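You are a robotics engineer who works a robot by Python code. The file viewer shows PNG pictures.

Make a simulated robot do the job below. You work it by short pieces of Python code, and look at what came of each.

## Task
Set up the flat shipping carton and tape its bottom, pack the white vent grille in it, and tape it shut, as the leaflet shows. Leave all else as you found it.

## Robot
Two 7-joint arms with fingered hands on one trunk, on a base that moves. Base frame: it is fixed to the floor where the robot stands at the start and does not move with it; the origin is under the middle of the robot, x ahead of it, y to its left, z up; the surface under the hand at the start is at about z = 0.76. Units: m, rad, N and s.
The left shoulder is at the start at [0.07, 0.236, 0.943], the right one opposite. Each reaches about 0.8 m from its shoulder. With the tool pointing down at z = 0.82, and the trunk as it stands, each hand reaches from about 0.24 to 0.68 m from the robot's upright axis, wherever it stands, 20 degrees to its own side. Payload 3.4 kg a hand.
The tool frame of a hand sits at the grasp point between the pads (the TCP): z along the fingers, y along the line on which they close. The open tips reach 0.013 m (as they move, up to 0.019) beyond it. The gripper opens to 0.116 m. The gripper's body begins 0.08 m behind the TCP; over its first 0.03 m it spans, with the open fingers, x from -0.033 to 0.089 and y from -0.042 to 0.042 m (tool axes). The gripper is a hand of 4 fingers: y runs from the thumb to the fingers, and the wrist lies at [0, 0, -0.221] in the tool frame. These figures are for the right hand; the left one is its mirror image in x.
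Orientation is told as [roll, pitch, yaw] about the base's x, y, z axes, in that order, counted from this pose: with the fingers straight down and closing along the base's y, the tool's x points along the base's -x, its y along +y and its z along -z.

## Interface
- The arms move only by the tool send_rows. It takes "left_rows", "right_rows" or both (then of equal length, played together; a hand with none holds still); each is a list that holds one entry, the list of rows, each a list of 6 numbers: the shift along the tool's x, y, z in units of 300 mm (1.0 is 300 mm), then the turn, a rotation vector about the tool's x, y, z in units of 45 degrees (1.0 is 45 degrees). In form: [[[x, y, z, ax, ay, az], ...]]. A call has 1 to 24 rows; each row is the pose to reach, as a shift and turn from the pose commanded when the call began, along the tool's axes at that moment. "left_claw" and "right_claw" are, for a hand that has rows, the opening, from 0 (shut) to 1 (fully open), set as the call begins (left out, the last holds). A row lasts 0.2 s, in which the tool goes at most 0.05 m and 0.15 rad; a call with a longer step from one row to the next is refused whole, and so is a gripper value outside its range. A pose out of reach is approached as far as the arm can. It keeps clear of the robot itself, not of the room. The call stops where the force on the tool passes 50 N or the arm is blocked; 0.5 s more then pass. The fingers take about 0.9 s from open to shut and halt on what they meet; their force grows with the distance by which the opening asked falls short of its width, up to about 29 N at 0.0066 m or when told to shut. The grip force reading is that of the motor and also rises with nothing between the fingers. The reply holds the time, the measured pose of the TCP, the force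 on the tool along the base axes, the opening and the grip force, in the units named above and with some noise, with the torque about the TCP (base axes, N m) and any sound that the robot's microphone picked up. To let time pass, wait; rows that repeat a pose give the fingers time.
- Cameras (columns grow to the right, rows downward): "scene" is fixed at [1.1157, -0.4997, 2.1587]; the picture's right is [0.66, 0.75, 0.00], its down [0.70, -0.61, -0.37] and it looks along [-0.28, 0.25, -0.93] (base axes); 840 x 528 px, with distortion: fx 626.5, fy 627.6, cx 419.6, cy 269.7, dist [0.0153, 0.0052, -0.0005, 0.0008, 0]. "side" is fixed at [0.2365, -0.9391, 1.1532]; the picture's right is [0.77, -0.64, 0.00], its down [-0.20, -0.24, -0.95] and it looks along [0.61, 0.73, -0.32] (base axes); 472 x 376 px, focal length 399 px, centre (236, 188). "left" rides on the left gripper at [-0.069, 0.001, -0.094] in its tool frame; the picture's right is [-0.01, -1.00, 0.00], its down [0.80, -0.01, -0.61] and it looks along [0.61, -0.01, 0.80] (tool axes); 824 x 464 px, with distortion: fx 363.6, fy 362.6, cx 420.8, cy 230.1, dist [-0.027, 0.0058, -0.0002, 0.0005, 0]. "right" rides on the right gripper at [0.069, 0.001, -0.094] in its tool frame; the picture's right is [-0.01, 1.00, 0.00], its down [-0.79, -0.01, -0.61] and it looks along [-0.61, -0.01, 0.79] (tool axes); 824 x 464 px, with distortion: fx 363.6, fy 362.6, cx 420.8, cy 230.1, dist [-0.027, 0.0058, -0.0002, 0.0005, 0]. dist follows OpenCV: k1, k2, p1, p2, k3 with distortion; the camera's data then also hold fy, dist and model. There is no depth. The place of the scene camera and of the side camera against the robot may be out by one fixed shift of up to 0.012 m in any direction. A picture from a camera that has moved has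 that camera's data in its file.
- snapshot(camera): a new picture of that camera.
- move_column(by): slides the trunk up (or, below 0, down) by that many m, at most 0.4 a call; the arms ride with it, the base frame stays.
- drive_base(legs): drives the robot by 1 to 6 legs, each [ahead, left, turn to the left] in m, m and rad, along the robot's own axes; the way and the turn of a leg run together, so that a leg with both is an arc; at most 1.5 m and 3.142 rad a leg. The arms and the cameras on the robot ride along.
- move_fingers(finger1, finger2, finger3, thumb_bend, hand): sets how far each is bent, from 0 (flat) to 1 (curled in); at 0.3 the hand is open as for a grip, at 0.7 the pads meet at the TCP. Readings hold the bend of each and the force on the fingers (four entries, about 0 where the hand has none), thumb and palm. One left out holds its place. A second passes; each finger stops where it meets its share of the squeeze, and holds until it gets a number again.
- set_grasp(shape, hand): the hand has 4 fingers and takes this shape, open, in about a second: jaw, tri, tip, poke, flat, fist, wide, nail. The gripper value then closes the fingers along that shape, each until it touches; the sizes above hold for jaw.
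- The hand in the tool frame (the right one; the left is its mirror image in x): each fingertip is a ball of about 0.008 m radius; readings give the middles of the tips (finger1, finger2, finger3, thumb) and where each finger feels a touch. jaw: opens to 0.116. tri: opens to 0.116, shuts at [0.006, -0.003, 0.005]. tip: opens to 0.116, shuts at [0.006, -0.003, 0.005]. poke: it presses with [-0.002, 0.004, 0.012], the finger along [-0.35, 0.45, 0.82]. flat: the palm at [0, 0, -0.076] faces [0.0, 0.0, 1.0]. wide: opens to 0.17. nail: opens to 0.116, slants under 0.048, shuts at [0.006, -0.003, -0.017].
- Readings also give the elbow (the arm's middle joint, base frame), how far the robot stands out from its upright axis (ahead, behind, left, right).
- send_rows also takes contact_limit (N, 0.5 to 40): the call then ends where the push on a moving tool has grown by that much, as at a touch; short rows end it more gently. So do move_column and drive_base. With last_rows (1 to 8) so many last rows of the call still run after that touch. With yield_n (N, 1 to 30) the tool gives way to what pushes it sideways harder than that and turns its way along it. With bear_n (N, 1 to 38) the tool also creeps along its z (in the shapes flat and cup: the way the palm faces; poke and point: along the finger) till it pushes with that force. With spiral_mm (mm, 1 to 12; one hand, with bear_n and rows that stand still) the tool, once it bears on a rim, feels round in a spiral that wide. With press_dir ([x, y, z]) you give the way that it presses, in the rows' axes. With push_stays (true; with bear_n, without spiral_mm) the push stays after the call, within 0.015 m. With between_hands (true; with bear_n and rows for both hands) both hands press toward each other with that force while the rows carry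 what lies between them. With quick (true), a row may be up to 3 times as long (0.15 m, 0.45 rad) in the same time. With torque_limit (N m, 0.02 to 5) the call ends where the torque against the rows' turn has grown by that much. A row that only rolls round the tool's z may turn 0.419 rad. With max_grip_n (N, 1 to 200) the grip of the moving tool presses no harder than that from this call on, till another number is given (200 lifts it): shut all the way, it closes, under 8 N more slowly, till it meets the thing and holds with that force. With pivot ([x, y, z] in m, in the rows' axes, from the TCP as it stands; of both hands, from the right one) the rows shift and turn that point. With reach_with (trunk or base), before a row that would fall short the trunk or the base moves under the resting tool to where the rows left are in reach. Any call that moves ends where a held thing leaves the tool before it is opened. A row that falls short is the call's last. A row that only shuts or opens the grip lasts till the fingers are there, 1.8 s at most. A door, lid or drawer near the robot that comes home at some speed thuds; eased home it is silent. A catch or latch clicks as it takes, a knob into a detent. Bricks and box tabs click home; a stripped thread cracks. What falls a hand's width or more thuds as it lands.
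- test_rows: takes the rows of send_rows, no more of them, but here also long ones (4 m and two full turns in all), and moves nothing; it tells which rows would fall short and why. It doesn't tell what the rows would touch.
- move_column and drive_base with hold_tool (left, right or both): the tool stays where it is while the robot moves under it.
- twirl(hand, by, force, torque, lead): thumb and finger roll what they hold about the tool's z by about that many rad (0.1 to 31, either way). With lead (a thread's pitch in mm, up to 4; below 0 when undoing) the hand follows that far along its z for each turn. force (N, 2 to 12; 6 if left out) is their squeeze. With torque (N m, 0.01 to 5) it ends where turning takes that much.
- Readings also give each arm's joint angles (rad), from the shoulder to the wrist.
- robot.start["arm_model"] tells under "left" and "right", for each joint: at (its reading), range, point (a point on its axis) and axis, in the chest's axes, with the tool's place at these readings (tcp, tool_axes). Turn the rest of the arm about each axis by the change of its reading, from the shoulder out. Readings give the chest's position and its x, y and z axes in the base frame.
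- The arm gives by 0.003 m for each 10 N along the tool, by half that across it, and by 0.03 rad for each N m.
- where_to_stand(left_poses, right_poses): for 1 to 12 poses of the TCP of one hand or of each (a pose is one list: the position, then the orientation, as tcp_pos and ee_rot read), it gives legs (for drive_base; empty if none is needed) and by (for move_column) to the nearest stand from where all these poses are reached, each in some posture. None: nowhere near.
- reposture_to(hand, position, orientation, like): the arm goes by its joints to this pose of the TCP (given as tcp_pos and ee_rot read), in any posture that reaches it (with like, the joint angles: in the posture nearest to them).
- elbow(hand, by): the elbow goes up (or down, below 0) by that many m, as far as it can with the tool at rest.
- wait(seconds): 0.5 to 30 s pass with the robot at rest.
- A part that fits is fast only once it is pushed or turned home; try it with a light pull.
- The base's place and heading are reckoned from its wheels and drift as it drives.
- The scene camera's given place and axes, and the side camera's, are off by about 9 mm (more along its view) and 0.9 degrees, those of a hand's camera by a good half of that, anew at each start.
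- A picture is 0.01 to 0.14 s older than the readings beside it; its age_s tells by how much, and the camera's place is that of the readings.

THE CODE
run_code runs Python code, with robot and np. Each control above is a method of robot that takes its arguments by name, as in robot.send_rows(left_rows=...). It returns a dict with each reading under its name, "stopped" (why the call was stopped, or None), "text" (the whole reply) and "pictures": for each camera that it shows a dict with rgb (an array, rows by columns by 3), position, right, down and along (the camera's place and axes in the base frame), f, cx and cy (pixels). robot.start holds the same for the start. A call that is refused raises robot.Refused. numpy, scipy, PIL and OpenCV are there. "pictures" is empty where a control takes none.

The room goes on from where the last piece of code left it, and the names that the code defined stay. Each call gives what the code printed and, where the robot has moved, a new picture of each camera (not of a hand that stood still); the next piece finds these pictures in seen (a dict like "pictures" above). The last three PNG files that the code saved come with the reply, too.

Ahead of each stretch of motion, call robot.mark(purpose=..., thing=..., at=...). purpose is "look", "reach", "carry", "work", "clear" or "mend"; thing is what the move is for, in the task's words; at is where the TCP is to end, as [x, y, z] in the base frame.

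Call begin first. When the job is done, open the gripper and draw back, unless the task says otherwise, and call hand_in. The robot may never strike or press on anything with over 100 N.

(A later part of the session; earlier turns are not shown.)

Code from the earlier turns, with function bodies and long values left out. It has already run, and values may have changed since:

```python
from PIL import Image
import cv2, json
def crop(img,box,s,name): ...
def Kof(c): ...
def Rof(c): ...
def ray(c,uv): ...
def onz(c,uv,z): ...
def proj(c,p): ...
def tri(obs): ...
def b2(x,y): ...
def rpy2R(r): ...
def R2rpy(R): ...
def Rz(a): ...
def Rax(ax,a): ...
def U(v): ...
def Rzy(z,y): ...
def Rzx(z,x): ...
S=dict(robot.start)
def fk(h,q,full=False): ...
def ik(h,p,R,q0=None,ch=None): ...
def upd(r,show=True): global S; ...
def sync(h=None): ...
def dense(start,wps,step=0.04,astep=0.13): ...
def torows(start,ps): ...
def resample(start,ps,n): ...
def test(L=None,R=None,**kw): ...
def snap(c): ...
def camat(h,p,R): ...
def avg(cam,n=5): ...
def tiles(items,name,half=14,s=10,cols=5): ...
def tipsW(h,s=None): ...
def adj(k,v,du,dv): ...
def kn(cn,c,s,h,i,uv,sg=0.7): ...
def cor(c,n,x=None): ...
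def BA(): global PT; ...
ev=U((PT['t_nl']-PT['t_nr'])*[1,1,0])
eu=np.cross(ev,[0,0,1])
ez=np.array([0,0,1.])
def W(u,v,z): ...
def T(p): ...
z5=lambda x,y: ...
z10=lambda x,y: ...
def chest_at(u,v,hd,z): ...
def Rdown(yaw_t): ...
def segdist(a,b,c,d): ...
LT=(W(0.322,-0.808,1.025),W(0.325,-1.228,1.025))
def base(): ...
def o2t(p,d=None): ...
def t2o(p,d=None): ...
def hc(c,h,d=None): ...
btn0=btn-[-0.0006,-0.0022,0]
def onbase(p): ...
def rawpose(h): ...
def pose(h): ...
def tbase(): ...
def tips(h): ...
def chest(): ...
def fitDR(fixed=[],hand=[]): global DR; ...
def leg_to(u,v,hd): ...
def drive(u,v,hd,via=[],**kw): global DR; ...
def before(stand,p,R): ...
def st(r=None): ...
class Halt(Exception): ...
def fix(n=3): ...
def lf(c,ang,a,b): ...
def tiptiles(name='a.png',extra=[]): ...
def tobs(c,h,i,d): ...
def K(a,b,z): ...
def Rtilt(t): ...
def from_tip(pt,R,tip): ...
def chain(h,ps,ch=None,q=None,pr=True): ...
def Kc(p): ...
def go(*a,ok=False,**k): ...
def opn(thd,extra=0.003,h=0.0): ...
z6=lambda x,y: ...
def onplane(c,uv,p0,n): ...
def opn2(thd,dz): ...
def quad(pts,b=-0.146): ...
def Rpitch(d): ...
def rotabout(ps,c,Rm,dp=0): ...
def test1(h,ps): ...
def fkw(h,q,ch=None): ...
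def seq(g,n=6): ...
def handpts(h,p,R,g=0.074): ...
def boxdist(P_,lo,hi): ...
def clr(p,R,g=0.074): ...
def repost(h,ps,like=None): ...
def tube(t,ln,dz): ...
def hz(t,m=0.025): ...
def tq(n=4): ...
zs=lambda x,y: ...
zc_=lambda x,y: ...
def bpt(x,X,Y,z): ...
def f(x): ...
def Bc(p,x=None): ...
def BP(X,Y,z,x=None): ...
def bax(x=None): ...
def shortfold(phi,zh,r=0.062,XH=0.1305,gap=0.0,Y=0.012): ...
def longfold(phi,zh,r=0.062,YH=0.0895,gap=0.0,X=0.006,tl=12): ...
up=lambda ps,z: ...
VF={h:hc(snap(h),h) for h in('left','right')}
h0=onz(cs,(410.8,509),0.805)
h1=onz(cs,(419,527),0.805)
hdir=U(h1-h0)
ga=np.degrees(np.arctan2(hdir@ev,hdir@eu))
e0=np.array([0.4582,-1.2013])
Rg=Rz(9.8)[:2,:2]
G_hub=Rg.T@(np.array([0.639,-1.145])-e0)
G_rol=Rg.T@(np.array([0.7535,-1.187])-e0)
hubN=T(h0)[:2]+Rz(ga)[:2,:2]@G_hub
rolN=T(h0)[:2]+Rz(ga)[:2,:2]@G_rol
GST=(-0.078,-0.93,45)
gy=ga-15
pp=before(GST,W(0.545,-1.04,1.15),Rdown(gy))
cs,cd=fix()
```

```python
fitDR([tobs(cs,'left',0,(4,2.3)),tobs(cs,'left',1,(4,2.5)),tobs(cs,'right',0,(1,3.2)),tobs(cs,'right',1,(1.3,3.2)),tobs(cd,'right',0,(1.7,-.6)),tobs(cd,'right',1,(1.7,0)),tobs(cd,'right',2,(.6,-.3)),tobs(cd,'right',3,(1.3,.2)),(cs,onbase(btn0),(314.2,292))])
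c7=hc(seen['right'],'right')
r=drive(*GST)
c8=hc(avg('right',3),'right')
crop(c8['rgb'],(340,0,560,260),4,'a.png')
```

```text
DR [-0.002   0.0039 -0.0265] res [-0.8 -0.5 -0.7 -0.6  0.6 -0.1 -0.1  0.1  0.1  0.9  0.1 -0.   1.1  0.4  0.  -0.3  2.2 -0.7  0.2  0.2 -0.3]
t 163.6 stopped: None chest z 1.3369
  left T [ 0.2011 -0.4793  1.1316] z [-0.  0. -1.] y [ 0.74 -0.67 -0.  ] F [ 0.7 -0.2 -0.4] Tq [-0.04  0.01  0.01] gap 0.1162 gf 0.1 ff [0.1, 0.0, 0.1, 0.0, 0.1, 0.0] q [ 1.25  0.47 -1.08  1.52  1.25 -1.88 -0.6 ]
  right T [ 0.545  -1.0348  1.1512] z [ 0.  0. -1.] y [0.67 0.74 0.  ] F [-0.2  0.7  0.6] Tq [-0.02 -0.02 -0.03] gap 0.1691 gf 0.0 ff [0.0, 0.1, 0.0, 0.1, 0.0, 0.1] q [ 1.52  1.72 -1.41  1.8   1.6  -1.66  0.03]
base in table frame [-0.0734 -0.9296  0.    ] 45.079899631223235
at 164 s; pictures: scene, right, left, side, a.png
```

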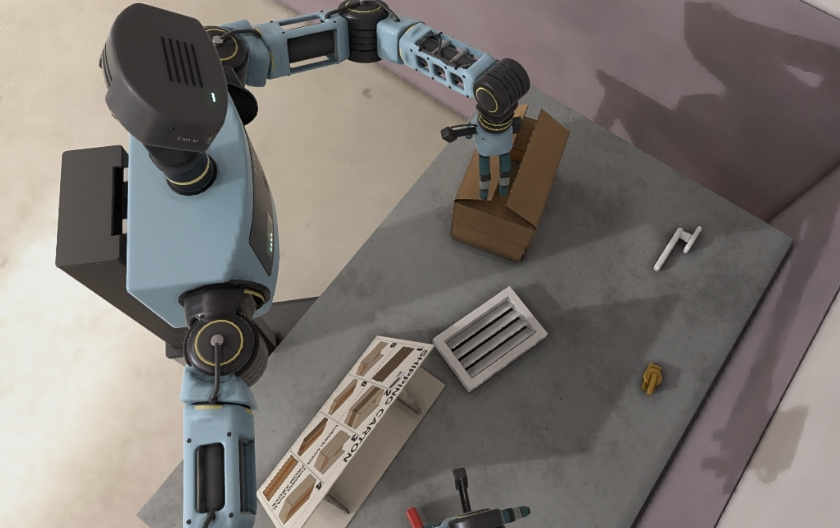

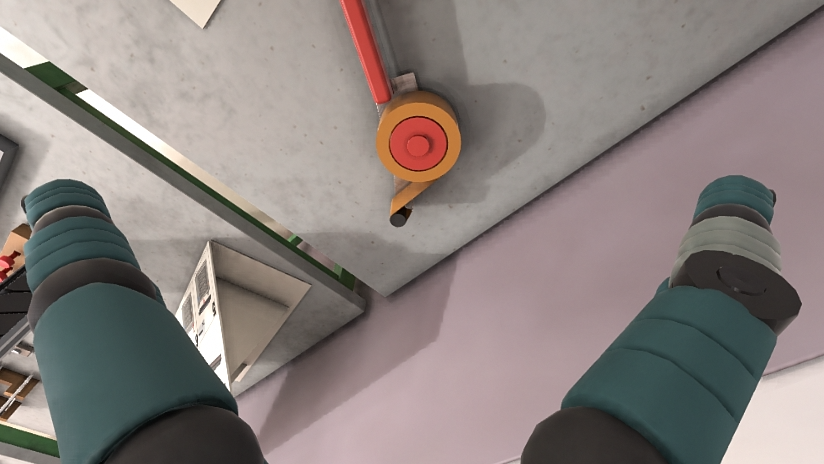

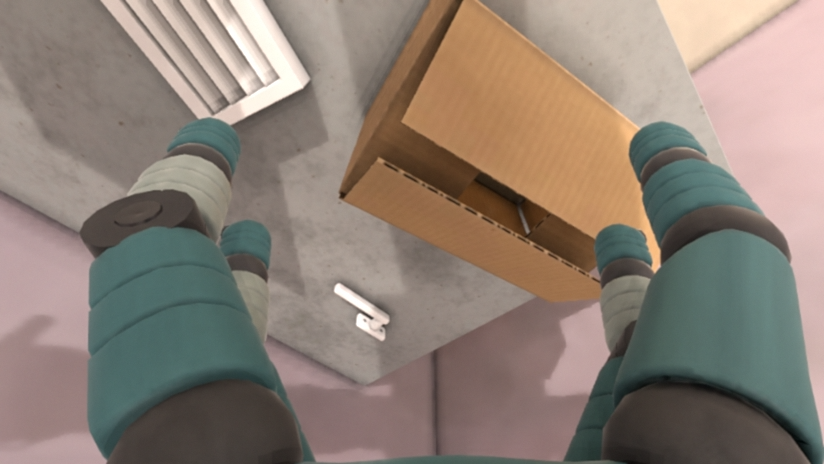

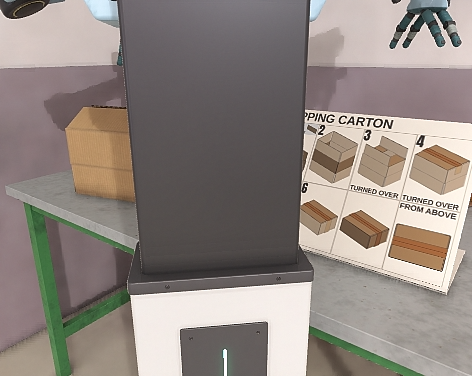

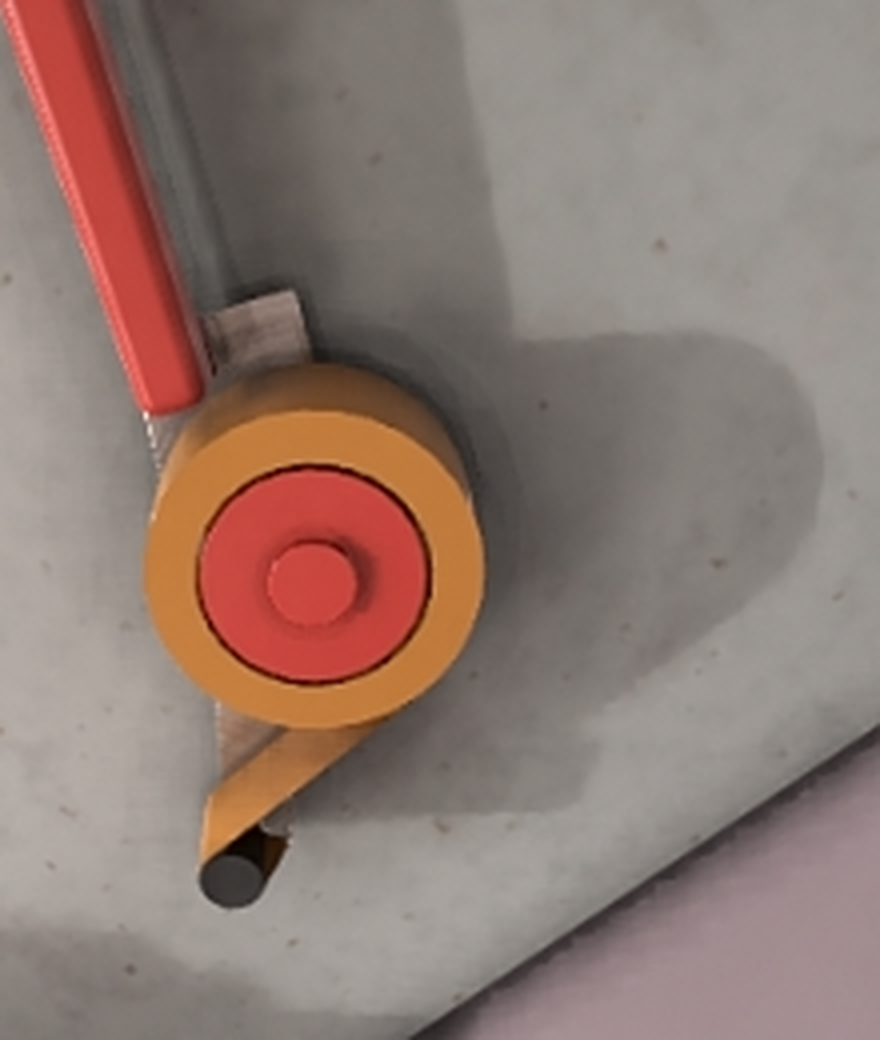

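```python
z4=lambda x,y:(340+x/4-.5,y/4-.5)
print(T(tri([(c7,(458.5,217.5)),(c8,z4(312,583))])[0]),T(tri([(c7,(435.5,275)),(c8,z4(232,882))])[0]))
def circ(c,pts,z):
    Q=np.array([onz(c,p,z) for p in pts])[:,:2]; A=np.c_[2*Q,np.ones(len(Q))]; s=np.linalg.lstsq(A,(Q**2).sum(1),rcond=None)[0]; return np.r_[s[:2],z],np.sqrt(s[2]+s[:2]@s[:2])
hc_,hr=circ(c8,[z4(145,570),z4(485,575),z4(312,410),z4(315,727)],0.813); print(T(hc_),hr)
ro=onz(c8,z4(232,882),0.813); print(T(ro),np.linalg.norm(ro-hc_))
dro=U(ro-hc_); ang=np.degrees(np.arctan2(dro@ev,dro@eu)); print(ang)
gy=ang+15
GP=(np.r_[hc_[:2],0.796],Rdown(gy))
robot.mark(purpose='reach',thing='tape gun',at=list(GP[0]))
r=go(R=[(np.r_[GP[0][:2],0.99],GP[1])],rc=0.85,show=False)
r=upd(robot.move_column(by=-0.07),False); sync()
t=test(R=[GP])
r=go(R=[(GP[0]+ez*0.06,GP[1])])
```

```text
[ 0.6303 -1.1111  0.8244] [ 0.6964 -1.2108  0.8221]
[ 0.6337 -1.113   0.813 ] 0.05371582654386943
[ 0.7008 -1.2153  0.813 ] 0.12225586388088028
-56.74138402284028
every row is in reach
right fingertips at the last pose, as now bent (base frame): [[1.325, -0.424, 0.799], [1.359, -0.442, 0.799], [1.283, -0.583, 0.799], [1.25, -0.565, 0.799]]
t 167.8 stopped: None chest z 1.2672
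  left T [ 0.2035 -0.4804  1.0622] z [-0.  0. -1.] y [ 0.74 -0.67 -0.  ] F [-0.5  0.3  0. ] Tq [-0.01 -0.03  0.04] gap 0.1162 gf 0.1 ff [0.1, 0.0, 0.1, 0.1, 0.0, 0.1] q [ 1.25  0.47 -1.08  1.53  1.25 -1.88 -0.6 ]
  right T [ 0.6326 -1.1136  0.8562] z [-0. -0. -1.] y [ 0.67  0.74 -0.  ] F [-1.  -0.6  0.4] Tq [ 0.02 -0.   -0.02] gap 0.1451 gf 0.0 ff [0.0, 0.0, 0.1, 0.0, 0.0, 0.1] q [ 1.2   1.39 -1.82  1.04  1.84 -1.01 -0.46]
  >> right joints allow a turn about the tool's z of: [3.491, -2.443]
at 168 s; pictures: scene, right, left, side
```

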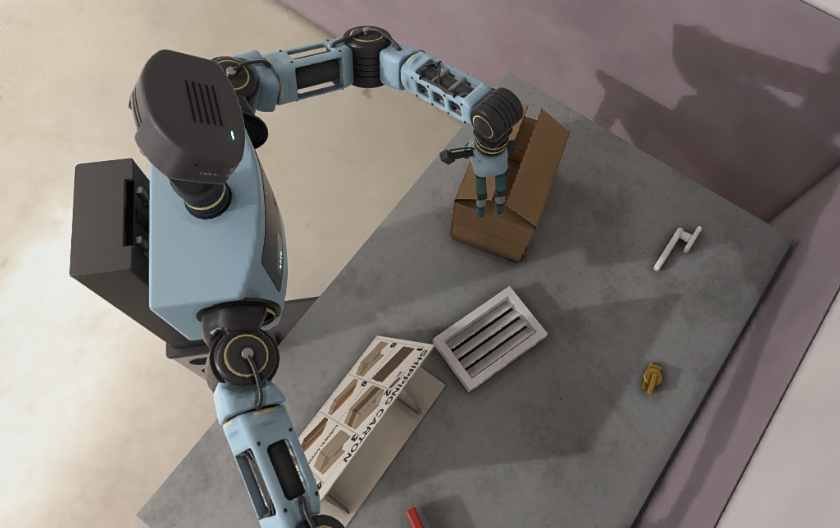

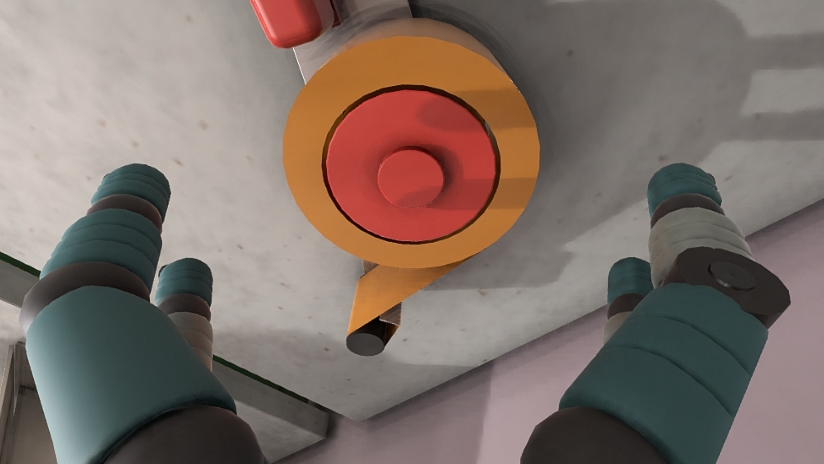

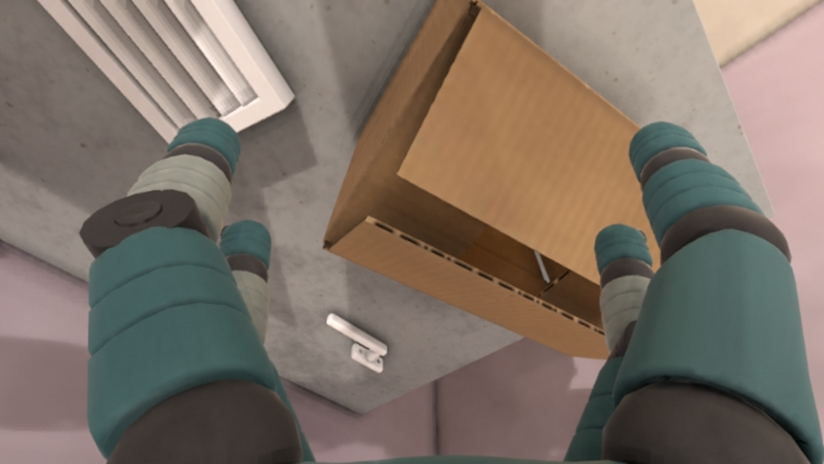

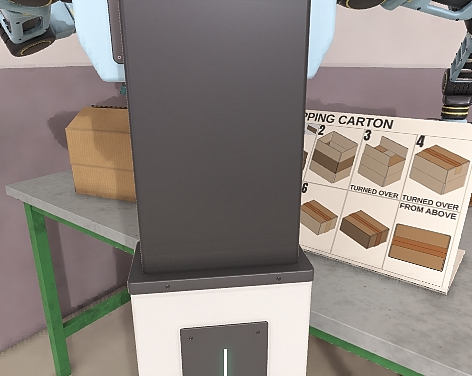

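```python
c9=hc(avg('right',3),'right')
crop(c9['rgb'],(310,230,490,380),7,'a.png')
print('hub top',T(tri([(c8,z4(312,583)),(c9,(410.5,179.5))])[0]),'roller',T(tri([(c8,z4(232,882)),(c9,(365,343))])[0]),'handle',T(tri([(c8,z4(175,411)),(c9,(299,44))])[0]))
for z in(0.809,0.813,0.817):
    a=circ(c9,[(283.5,150),(540.5,150),(412,36),(412,268.5)],z); b=circ(c8,[z4(145,570),z4(485,575),z4(312,410),z4(315,727)],z); print(z,T(a[0]),a[1],T(b[0]),b[1])
```

```text
hub top [ 0.634  -1.1138  0.8147] roller [ 0.701  -1.2152  0.8129] handle [ 0.5694 -1.1126  0.7955]
0.809 [ 0.6361 -1.1141  0.809 ] 0.0554717391865008 [ 0.635  -1.1142  0.809 ] 0.054211591805561454
0.813 [ 0.6346 -1.1126  0.813 ] 0.053899869568470364 [ 0.6337 -1.113   0.813 ] 0.05371582654386943
0.817 [ 0.633 -1.111  0.817] 0.05232799995042951 [ 0.6324 -1.1119  0.817 ] 0.05322006128218339
at 168 s; pictures: a.png
```

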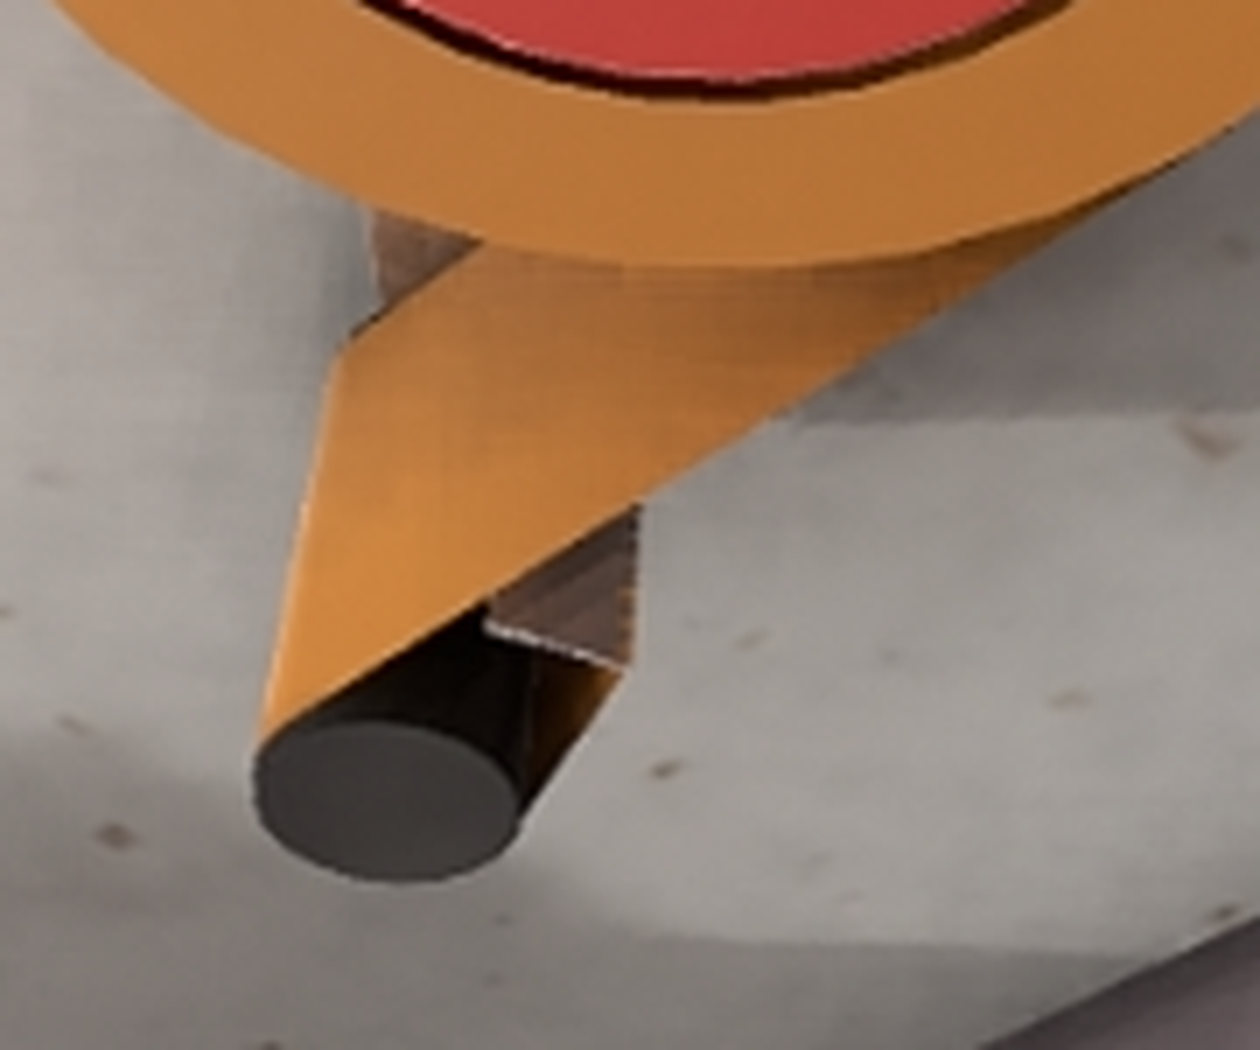

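```python
z7=lambda x,y:(310+x/7-.5,230+y/7-.5)
hubW=np.r_[circ(c9,[(283.5,150),(540.5,150),(412,36),(412,268.5)],0.813)[0][:2],0.813]
rolW,rr=circ(c9,[z7(253,785),z7(520,815),z7(375,720),z7(400,883)],0.813); print(rr)
up_=U(hubW-rolW); tr_=np.cross(up_,ez)  # trailing side
def Gc(p): d=p-rolW; return np.array([d@tr_,d@up_,d[2]])
for k,v,z in[('blade in',z7(485,625),0.812),('blade tip',z7(628,668),0.812),('tape tangent',z7(1120,200),0.812),('handle front',(299,44),0.80)]: print(k,Gc(onz(c9,v,z)))
print('hub',Gc(hubW),'handle end',Gc(onz(c7,(405,86),0.803)),'plate',Gc(onz(c9,z7(365,205),0.763)),Gc(onz(c9,z7(385,305),0.763)))
GP=(np.r_[hubW[:2],0.796],GP[1])
r=go(R=[(*GP,3)],show=False)
r=go(R=[(*GP,4)],rc=0.0)
print(S['right_fingertips'])
VG0=hc(snap('right'),'right'); Image.fromarray(VG0['rgb']).save('a.png'); PG0=pose('right')
robot.mark(purpose='carry',thing='tape gun',at=list(BP(-0.16,0,1.03)))
r=go(R=[(GP[0]+ez*0.02,GP[1],4)])
```

```text
0.012104315905685607
blade in [ 0.004   0.0258 -0.001 ]
blade tip [ 0.0169  0.0233 -0.001 ]
tape tangent [ 0.0396  0.085  -0.001 ]
handle front [-0.0534  0.1607 -0.013 ]
hub [-0.      0.1237  0.    ] handle end [-0.1175  0.2789 -0.01  ] plate [-0.0125  0.0251 -0.05  ] [-0.0084  0.012  -0.05  ]
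t 171.8 stopped: None chest z 1.2672
  left T [ 0.2038 -0.4805  1.062 ] z [-0.  0. -1.] y [ 0.74 -0.67 -0.  ] F [-0.1  0.3 -0.1] Tq [0.02 0.02 0.  ] gap 0.1162 gf 0.1 ff [0.0, 0.0, 0.0, 0.0, 0.1, 0.0] q [ 1.25  0.47 -1.08  1.52  1.25 -1.88 -0.6 ]
  right T [ 0.6347 -1.1127  0.7952] z [ 0. -0. -1.] y [ 0.67  0.74 -0.  ] F [-0.8 -0.8  0.2] Tq [ 0.03 -0.03 -0.01] gap 0.0986 gf 29.4 ff [34.0, 38.5, 35.1, 0.0, 37.9, 0.0] q [ 1.01  1.21 -1.8   0.8   2.01 -0.9  -0.59]
  >> left_mean force: [-0.05, 0.13, 0.0]
  >> right_mean force: [-0.08, -0.37, -0.02]
  >> right_touch: [[0.017, 0.0502, -0.0161], [-0.0179, 0.0506, -0.0168], [-0.0173, -0.05, -0.017], [0.0182, -0.0498, -0.0166]]
  >> right joints allow a turn about the tool's z of: [3.665, -2.443]
[[0.0188, 0.0551, 0.0052], [-0.0188, 0.0561, 0.006], [-0.0184, -0.0565, 0.0052], [0.0188, -0.0557, 0.005]]
t 173.1 stopped: None chest z 1.2666
  left T [ 0.204  -0.4804  1.062 ] z [-0.  0. -1.] y [ 0.74 -0.67 -0.  ] F [-0.4  1.5 -0.2] Tq [ 0.03 -0.02 -0.02] gap 0.1162 gf 0.1 ff [0.0, 0.1, 0.0, 0.1, 0.0, 0.0] q [ 1.25  0.47 -1.08  1.53  1.25 -1.88 -0.6 ]
  right T [ 0.6362 -1.1118  0.8148] z [ 0. -0. -1.] y [ 0.67  0.74 -0.  ] F [ 0.1 -1.3 -4.7] Tq [-0.   -0.1   0.01] gap 0.0986 gf 29.0 ff [34.3, 38.8, 34.9, 0.0, 37.8, 0.0] q [ 1.07  1.28 -1.8   0.9   1.94 -0.93 -0.53]
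  >> right_touch: [[0.0168, 0.0492, -0.0151], [-0.0178, 0.0504, -0.0169], [-0.0172, -0.0498, -0.0174], [0.0177, -0.0493, -0.0168]]
  >> right joints allow a turn about the tool's z of: [3.491, -2.443]
at 173 s; pictures: scene, right, side, a.png
```

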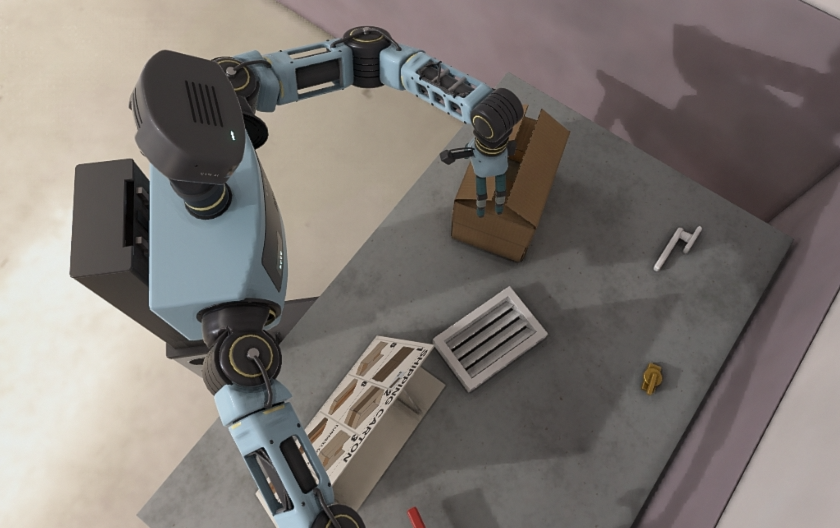

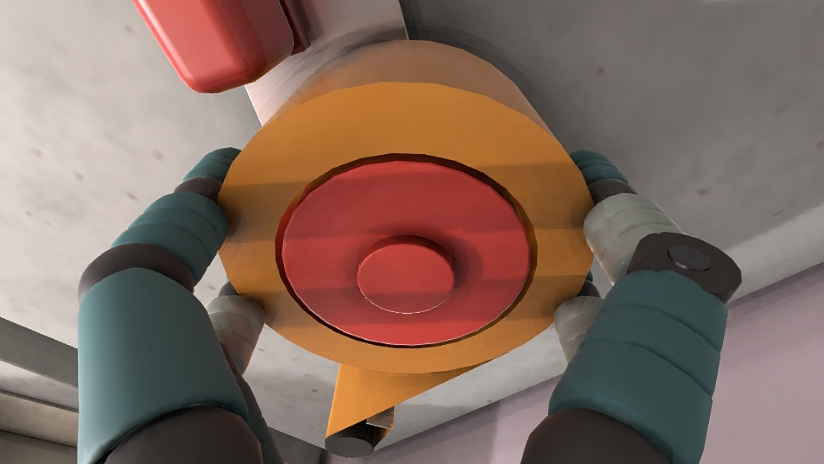

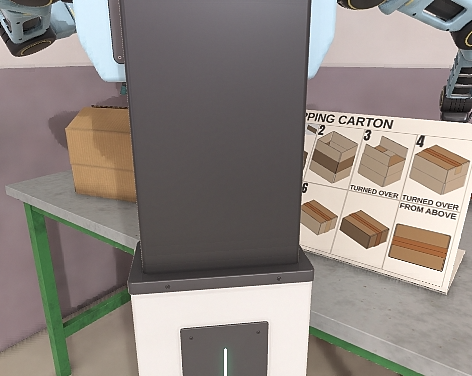

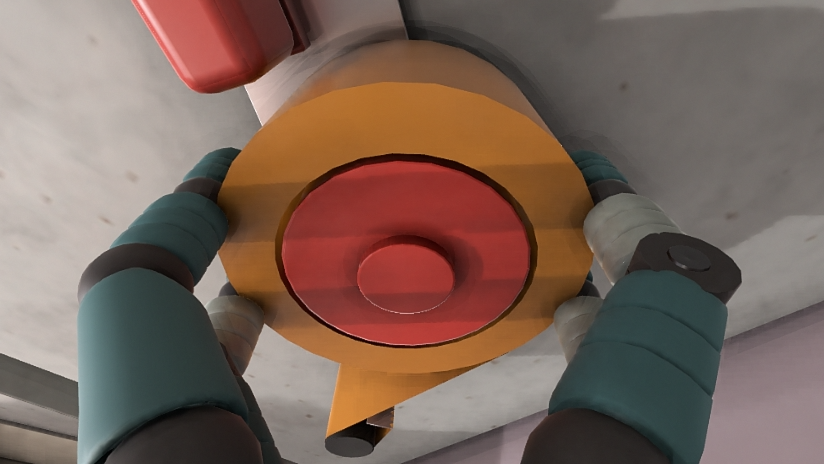

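```python
def gunshift(ref=None):
    a=cv2.cvtColor((ref or VG0)['rgb'],cv2.COLOR_RGB2GRAY); b=cv2.cvtColor(snap('right')['rgb'],cv2.COLOR_RGB2GRAY); out=[]
    for (x0,y0,x1,y1) in[(350,228,462,322),(330,400,385,460)]:
        m=cv2.matchTemplate(b,a[y0:y1,x0:x1],cv2.TM_CCOEFF_NORMED); m=m[max(0,y0-30):y0+31,x0-30:x0+31]; _,s,_,l=cv2.minMaxLoc(m); out.append((l[0]-30,l[1]-30,round(s,2)))
    print('gun shift px',out); return out
r=go(R=[(GP[0]+ez*0.08,GP[1],5)],show=False); gunshift()
# gun in the tool frame
rolW=onz(VG0,(350,441),0.813); hubW=circ(VG0,[(220,215),(593,215),(407,82),(407,373)],0.813)[0]
pG,RG=PG0; ROL=RG.T@(rolW-ez*0.025-pG); HUB=RG.T@(hubW-ez*0.025-pG); print(ROL,HUB)
gh=U(HUB-ROL); gz=np.array([0,0,1.]); gl_=np.cross(gh,gz)*1; 
print('leading side in tool frame',gl_,' check vs world',RG@gl_@tr_)
gl_=gl_ if RG@gl_@tr_<0 else -gl_
GT=np.array([gl_,gz,gh]).T; print(np.linalg.det(GT))
def gunpose(X,z,psi,x=None,Y=0.0):
    ex,ey=bax(x); s=np.radians(psi); h=np.sin(s)*ex+np.cos(s)*ez; l=np.cos(s)*ex-np.sin(s)*ez
    R=np.array([l,ey,h]).T@GT.T; return BP(X,Y,z,x)-R@ROL,R
def holdpose(X,Y,z,x=None):
    ex,ey=bax(x); return BP(X,Y,z,x),Rzy(-ez,-ey)
def keyR(x,top): return [gunpose(-0.155,top-0.05,-40,x),gunpose(-0.135,top+0.012,-25,x),gunpose(-0.02,top+0.012,0,x),gunpose(0.10,top+0.012,25,x),gunpose(0.14,top+0.005,45,x),gunpose(0.145,top-0.05,60,x),gunpose(0.20,top-0.06,30,x)]
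for bxx,stand in[((0.25,-0.33,50),(-0.27,-0.42,0,1.30)),((0.25,-0.33,50),(-0.22,-0.42,0,1.27)),((0.25,-0.33,60),(-0.22,-0.45,10,1.27)),((0.21,-0.35,17),(-0.29,-0.27,-22,1.30))]:
    print(bxx,stand); ch=chest_at(*stand)
    chain('right',keyR(bxx,0.952),ch,q=[0.9,0.9,-1.7,1.6,0.0,-1.0,1.5]); chain('left',[holdpose(0.085,0,0.965,bxx),holdpose(0.03,0.115,0.965,bxx)],ch,q=[1.0,0.5,-1.1,1.4,1.0,-1.6,-1.5])
```

```text
gun shift px [(0, 0, 0.98), (0, 0, 0.98)]
[-0.1196 -0.0314  0.0074] [-0.0022  0.0003  0.0072]
leading side in tool frame [ 0.2607 -0.9654  0.    ]  check vs world -0.9999858597522662
-0.9999984966402985
(0.25, -0.33, 50) (-0.27, -0.42, 0, 1.3)
right [ 0.424 -0.486  0.997] [ 0.98  0.32 -1.47  0.6   0.41  0.73  2.76] err 0.0 0.0 elbow [ 0.03 -0.71  1.15] wrist [ 0.28 -0.66  1.  ]
right [ 0.388 -0.455  1.076] [ 0.92  0.59 -1.28  1.27  0.34  0.32  2.47] err 0.0 0.0 elbow [-0.   -0.78  1.16] wrist [ 0.25 -0.63  1.08]
right [ 0.26  -0.348  1.088] [ 0.48  0.49 -0.98  1.8  -0.17 -0.14  2.14] err 0.0 0.0 elbow [-0.07 -0.76  1.08] wrist [ 0.12 -0.52  1.09]
right [ 0.128 -0.237  1.076] [ 0.23  0.23 -1.17  1.91 -0.73 -0.41  1.88] err 0.0 0.0 elbow [-0.12 -0.69  1.04] wrist [-0.01 -0.41  1.08]
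right [ 0.071 -0.189  1.044] [ 0.17  0.11 -1.32  1.77 -1.12 -0.49  1.8 ] err 0.0 0.0 elbow [-0.15 -0.65  1.03] wrist [-0.07 -0.36  1.04]
right [ 0.052 -0.173  0.963] [ 0.26  0.05 -1.51  1.45 -1.52 -0.61  2.09] err 0.0 0.0 elbow [-0.13 -0.64  1.03] wrist [-0.09 -0.34  0.96]
right [ 0.044 -0.167  0.999] [ 0.19  0.04 -1.44  1.58 -1.4  -0.57  2.38] err 0.0 0.0 elbow [-0.14 -0.64  1.03] wrist [-0.1  -0.34  1.  ]
left [ 0.185 -0.275  0.965] [ 0.89  0.63 -1.1   1.77  1.05 -1.7  -1.3 ] err 0.0 0.0 elbow [-0.01 -0.04  1.16] wrist [ 0.18 -0.28  1.19]
left [ 0.301 -0.223  0.965] [ 1.07  0.47 -1.08  1.16  1.07 -1.6  -1.7 ] err 0.0 0.0 elbow [ 0.03 -0.08  1.19] wrist [ 0.3  -0.22  1.19]
(0.25, -0.33, 50) (-0.22, -0.42, 0, 1.27)
right [ 0.424 -0.486  0.997] [ 0.92  0.63 -1.42  1.19  0.56  0.48  2.55] err 0.0 0.0 elbow [ 0.04 -0.79  1.13] wrist [ 0.28 -0.66  1.  ]
right [ 0.388 -0.455  1.076] [ 0.82  0.75 -1.18  1.62  0.46  0.15  2.32] err 0.0 0.0 elbow [ 0.02 -0.82  1.13] wrist [ 0.25 -0.63  1.08]
right [ 0.26  -0.348  1.088] [ 0.39  0.55 -0.96  2.05 -0.15 -0.29  2.07] err 0.0 0.0 elbow [-0.04 -0.77  1.05] wrist [ 0.12 -0.52  1.09]
right [ 0.128 -0.237  1.076] [ 0.19  0.25 -1.25  2.09 -0.73 -0.56  1.8 ] err 0.0 0.0 elbow [-0.09 -0.69  1.  ] wrist [-0.01 -0.41  1.08]
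right [ 0.071 -0.189  1.044] [ 0.14  0.12 -1.43  1.92 -1.07 -0.64  1.68] err 0.0 0.0 elbow [-0.11 -0.66  1.  ] wrist [-0.07 -0.36  1.04]
right [ 0.052 -0.173  0.963] [ 0.19  0.08 -1.57  1.62 -1.41 -0.7   1.88] err 0.0 0.0 elbow [-0.1  -0.65  1.  ] wrist [-0.09 -0.34  0.96]
right [ 0.044 -0.167  0.999] [ 0.11  0.06 -1.51  1.72 -1.32 -0.66  2.19] err 0.0 0.0 elbow [-0.12 -0.64  1.  ] wrist [-0.1  -0.34  1.  ]
left [ 0.185 -0.275  0.965] [ 0.87  0.73 -1.07  2.02  1.11 -1.77 -1.16] err 0.0 0.0 elbow [ 0.03 -0.02  1.14] wrist [ 0.18 -0.28  1.19]
left [ 0.301 -0.223  0.965] [ 1.02  0.63 -1.05  1.51  1.12 -1.7  -1.53] err 0.0 0.0 elbow [ 0.06 -0.04  1.16] wrist [ 0.3  -0.22  1.19]
(0.25, -0.33, 60) (-0.22, -0.45, 10, 1.27)
right [ 0.449 -0.453  0.997] [ 0.97  0.68 -1.48  1.08  0.5   0.62  2.68] err 0.0 0.0 elbow [ 0.11 -0.78  1.14] wrist [ 0.34 -0.65  1.  ]
right [ 0.408 -0.43   1.076] [ 0.93  0.86 -1.3   1.55  0.45  0.3   2.43] err 0.0 0.0 elbow [ 0.08 -0.82  1.16] wrist [ 0.3  -0.62  1.08]
right [ 0.263 -0.346  1.088] [ 0.39  0.72 -0.91  2.07 -0.1  -0.18  2.16] err 0.0 0.0 elbow [ 0.02 -0.81  1.07] wrist [ 0.15 -0.54  1.09]
right [ 0.114 -0.26   1.076] [ 0.18  0.44 -1.18  2.21 -0.67 -0.5   1.82] err 0.0 0.0 elbow [-0.04 -0.75  1.02] wrist [ 0.   -0.45  1.08]
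right [ 0.049 -0.222  1.044] [ 0.11  0.31 -1.36  2.08 -1.03 -0.57  1.67] err 0.0 0.0 elbow [-0.06 -0.72  1.  ] wrist [-0.06 -0.41  1.04]
right [ 0.028 -0.21   0.963] [ 0.16  0.27 -1.5   1.79 -1.45 -0.62  1.89] err 0.0 0.0 elbow [-0.06 -0.7   1.  ] wrist [-0.08 -0.4   0.96]
right [ 0.019 -0.205  0.999] [ 0.08  0.25 -1.44  1.9  -1.32 -0.59  2.18] err 0.0 0.0 elbow [-0.08 -0.7   1.  ] wrist [-0.09 -0.4   1.  ]
left [ 0.176 -0.288  0.965] [ 0.92  0.53 -1.11  1.88  1.06 -1.81 -1.11] err 0.0 0.0 elbow [-0.01 -0.05  1.13] wrist [ 0.18 -0.29  1.19]
left [ 0.282 -0.215  0.965] [ 1.06  0.46 -1.08  1.39  1.08 -1.71 -1.49] err 0.0 0.0 elbow [ 0.02 -0.06  1.16] wrist [ 0.28 -0.22  1.19]
(0.21, -0.35, 17) (-0.29, -0.27, -22, 1.3)
right [ 0.271 -0.576  0.997] [ 0.61  0.58 -1.08  1.29  0.68  0.32  2.17] err 0.0 0.0 elbow [-0.22 -0.69  1.11] wrist [ 0.06 -0.64  1.  ]
right [ 0.257 -0.53   1.076] [ 0.41  0.54 -0.75  1.68  0.43 -0.05  1.98] err 0.0 0.0 elbow [-0.25 -0.67  1.08] wrist [ 0.05 -0.6   1.08]
right [ 0.209 -0.37   1.088] [ 0.08  0.16 -0.75  1.91 -0.21 -0.31  1.68] err 0.0 0.0 elbow [-0.28 -0.55  1.03] wrist [-0.   -0.44  1.09]
right [ 0.158 -0.206  1.076] [-0.29 -0.28 -0.9   1.73 -0.98 -0.21  1.44] err 0.0 0.0 elbow [-0.33 -0.4   1.05] wrist [-0.05 -0.27  1.08]
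right [ 0.136 -0.134  1.044] [-0.09 -0.26 -1.18  1.46 -1.58 -0.5   1.89] err 0.0 0.0 elbow [-0.29 -0.42  1.04] wrist [-0.08 -0.2   1.04]
right [ 0.129 -0.111  0.963] [ 0.07 -0.32 -1.34  1.05 -1.81 -0.7   2.14] err 0.0 0.0 elbow [-0.25 -0.42  1.05] wrist [-0.08 -0.18  0.96]
right [ 0.126 -0.101  0.999] [ 0.03 -0.32 -1.33  1.18 -1.71 -0.67  2.47] err 0.0 0.0 elbow [-0.26 -0.41  1.05] wrist [-0.09 -0.17  1.  ]
left [ 0.185 -0.269  0.965] [ 0.88  0.77 -1.1   1.86  1.1  -1.66 -1.51] err 0.0 0.0 elbow [0.09 0.02 1.17] wrist [ 0.19 -0.27  1.19]
left [ 0.311 -0.288  0.965] [ 1.07  0.53 -1.1   1.21  1.1  -1.6  -1.88] err 0.0 0.0 elbow [ 0.12 -0.05  1.19] wrist [ 0.31 -0.29  1.19]
at 175 s; pictures: scene, right, side
```

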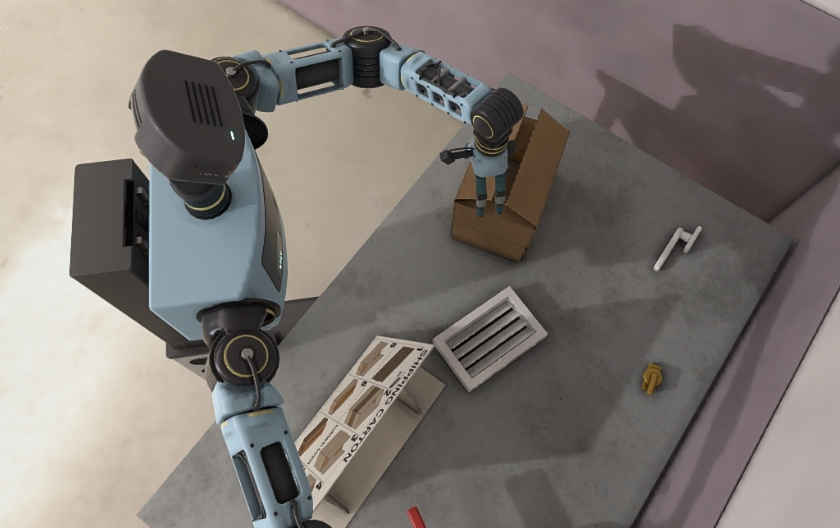

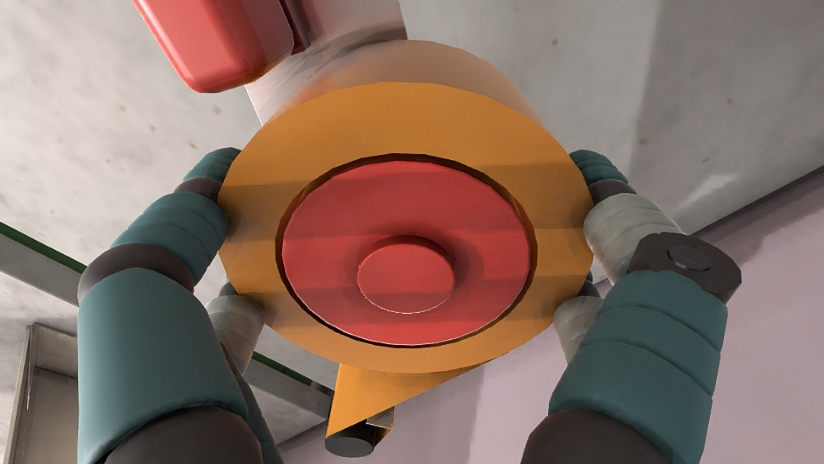

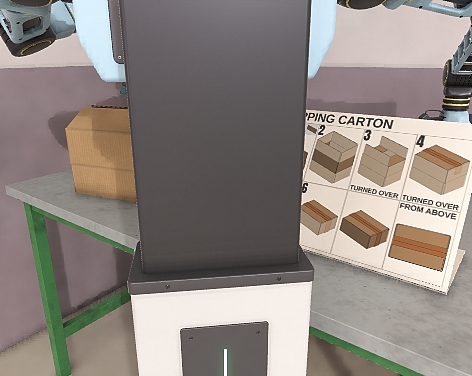

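```python
GT=np.array([gl_,gz,gh]).T
def gun_caps(p,R):
    G=lambda l,h:p+R@(ROL+gl_*l+gh*h)
    return [(G(0.053,0.16),G(0.1175,0.279),0.02),(G(0,0.1237),G(0,0.124),0.062),(G(0,0),G(0,0.1),0.03)]
def arm_caps(h,q,ch):
    p,R,pw=fkw(h,q,ch); sx=1 if h=='right' else -1
    return [(pw[1],pw[3],0.06),(pw[3],pw[5],0.05),(pw[5],p-R[:,2]*0.08,0.045),(p+R@[0.075*sx,0,-0.095],p+R@[0.03*sx,0,-0.11],0.017),(p+R@[0,0.045,-0.04],p+R@[0,-0.045,-0.04],0.033)]
def capd(A,B): return min(segdist(a[0],a[1],b[0],b[1])-a[2]-b[2] for a in A for b in B)
def chestd(A,ch):
    out=9
    for a,b,r in A:
        Q=((a+(b-a)*np.linspace(0,1,8)[:,None])-ch[0])@ch[1]
        out=min(out,boxdist(Q,np.array([-0.1,-0.16,-0.22]),np.array([0.14,0.16,0.12]))-r,boxdist(Q,np.array([-0.2,-0.12,-1.2]),np.array([-0.045,0.12,0]))-r)
    return out
def evalst(bxx,stand,top,pr=False):
    ch=chest_at(*stand)
    KR=[gunpose(-0.155,top-0.05,-35,bxx),gunpose(-0.135,top+0.012,-25,bxx),gunpose(-0.05,top+0.012,-15,bxx),gunpose(0.0,top+0.012,15,bxx),gunpose(0.06,top+0.012,35,bxx),gunpose(0.14,top+0.005,50,bxx),gunpose(0.145,top-0.05,60,bxx),gunpose(0.20,top-0.05,40,bxx)]
    q=[0.9,0.9,-1.8,1.3,1.6,0.6,1.4]; qs=[]; err=0
    for p,R in KR: q,e1,e2=ik('right',p,R,q,ch); qs.append(q); err=max(err,e1)
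    q1,e1,_=ik('left',*holdpose(0.085,0,top+0.013,bxx),[1.1,0.7,-1.3,1.7,1.2,-1.5,-1.2],ch); q2,e2,_=ik('left',*holdpose(0.0,0.115,top+0.013,bxx),q1,ch); err=max(err,e1,e2)
    d=[];dc=[]
    for i,(ps,q) in enumerate(zip(KR,qs)):
        A=gun_caps(*ps)+arm_caps('right',q,ch)[1:]; d.append(capd(A,arm_caps('left',q1 if i<3 else q2,ch)[:2])); dc.append(chestd(A[:3]+A[4:],ch))
    dl=min(capd(arm_caps('right',q,ch)+gun_caps(*ps),[(LT[0]+ev*0.013,LT[1],0.005)]) for q,ps in zip(qs,KR))
    print(bxx,stand,'err',round(err,4),'arm',np.round(d,3),'chest',round(min(dc),3),'leaf',round(dl,3),'q4',round(min(q[3] for q in qs),2),round(q2[3],2),'q6',np.round([q[5] for q in qs],2))
    if pr:
        for q in qs+[q1,q2]: print(q.round(2))
for bxx in[(0.277,-0.295,60),(0.285,-0.28,70)]:
    for stand in[(-0.2,-0.42,5,1.32),(-0.2,-0.36,0,1.32),(-0.17,-0.40,0,1.35),(-0.18,-0.40,15,1.35)]: evalst(bxx,stand,0.952)
```

```text
(0.277, -0.295, 60) (-0.2, -0.42, 5, 1.32) err 0.0 arm [0.23  0.166 0.039 0.044 0.057 0.099 0.164 0.132] chest 0.021 leaf 0.119 q4 0.65 1.24 q6 [0.92 0.66 0.57 0.82 1.07 1.27 1.28 1.27]
(0.277, -0.295, 60) (-0.2, -0.36, 0, 1.32) err 0.0003 arm [0.23  0.166 0.039 0.046 0.076 0.116 0.178 0.151] chest 0.021 leaf 0.135 q4 0.24 1.34 q6 [1.1  0.78 0.58 0.72 0.96 1.17 1.21 1.19]
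(0.277, -0.295, 60) (-0.17, -0.4, 0, 1.35) err 0.0 arm [0.23  0.166 0.039 0.046 0.081 0.127 0.19  0.168] chest 0.045 leaf 0.126 q4 0.49 1.48 q6 [1.   0.72 0.59 0.77 0.99 1.16 1.18 1.17]
(0.277, -0.295, 60) (-0.18, -0.4, 15, 1.35) err 0.0 arm [0.23  0.166 0.039 0.033 0.066 0.102 0.17  0.14 ] chest 0.049 leaf 0.114 q4 0.99 0.99 q6 [0.94 0.71 0.67 0.86 1.08 1.25 1.27 1.26]
(0.285, -0.28, 70) (-0.2, -0.42, 5, 1.32) err 0.0202 arm [0.215 0.166 0.039 0.046 0.077 0.117 0.179 0.153] chest 0.03 leaf 0.166 q4 0.2 1.31 q6 [1.   0.9  0.64 0.68 0.88 1.1  1.15 1.13]
(0.285, -0.28, 70) (-0.2, -0.36, 0, 1.32) err 0.0263 arm [0.208 0.166 0.039 0.046 0.086 0.136 0.195 0.175] chest 0.022 leaf 0.176 q4 0.2 1.42 q6 [1.03 1.   0.64 0.3  0.25 0.42 0.59 0.55]
(0.285, -0.28, 70) (-0.17, -0.4, 0, 1.35) err 0.0232 arm [0.212 0.166 0.039 0.046 0.089 0.144 0.204 0.188] chest 0.045 leaf 0.17 q4 0.2 1.54 q6 [0.98 0.85 0.47 0.14 0.03 0.06 0.31 0.2 ]
(0.285, -0.28, 70) (-0.18, -0.4, 15, 1.35) err 0.0022 arm [0.23  0.166 0.039 0.046 0.077 0.118 0.182 0.159] chest 0.05 leaf 0.166 q4 0.21 1.08 q6 [1.16 0.81 0.58 0.58 0.74 0.91 0.99 0.98]
at 175 s; pictures: none, as the robot has not moved
```

```python
robot.mark(purpose='carry',thing='tape gun',at=list(W(0.30,-0.65,1.10)))
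r=go(R=[(W(0.60,-1.09,1.075),GP[1])],step=0.02,show=False)
r=upd(robot.move_column(by=0.08),False); sync(); assert not r['stopped']
g=gunshift(); assert abs(g[0][0])+abs(g[0][1])<4 and pose('right')[0][2]>1.14 and S['right_finger_gap']>0.09
WST=(-0.18,-0.42,10)
r=drive(*WST); gunshift()
cs,cd=fix()
tiptiles(extra=[(cs['rgb'],proj(cs,o2t(onbase(btn0))),'btn %s'%proj(cs,o2t(onbase(btn0))).round(1))])
```

```text
gun shift px [(0, 0, 0.97), (0, 1, 0.94)]
t 183.9 stopped: None chest z 1.3469
  left T [ 0.3028 -0.2113  1.1418] z [-0.  0. -1.] y [ 0.22 -0.98 -0.  ] F [-0.2  0.5  0. ] Tq [-0.03 -0.03  0.  ] gap 0.1162 gf 0.0 ff [0.0, 0.1, 0.0, 0.1, 0.1, 0.0] q [ 1.24  0.47 -1.07  1.53  1.25 -1.89 -0.6 ]
  right T [ 0.2801 -0.938   1.1542] z [ 0. -0. -1.] y [0.97 0.22 0.  ] F [-0.2  0.5 -4. ] Tq [-0.05 -0.04  0.  ] gap 0.0985 gf 29.5 ff [34.7, 38.3, 36.4, 0.0, 37.3, 0.0] q [ 1.56  1.69 -1.46  1.52  1.56 -1.66 -0.22]
  >> right_touch: [[0.0168, 0.0502, -0.0156], [-0.0183, 0.0502, -0.0169], [-0.0175, -0.0501, -0.0163], [0.0186, -0.0494, -0.0172]]
base in table frame [-0.1838 -0.4212  0.    ] 10.415953025808427
gun shift px [(0, 0, 0.82), (0, 1, 0.85)]
at 184 s; pictures: scene, right, left, side, a.png
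```

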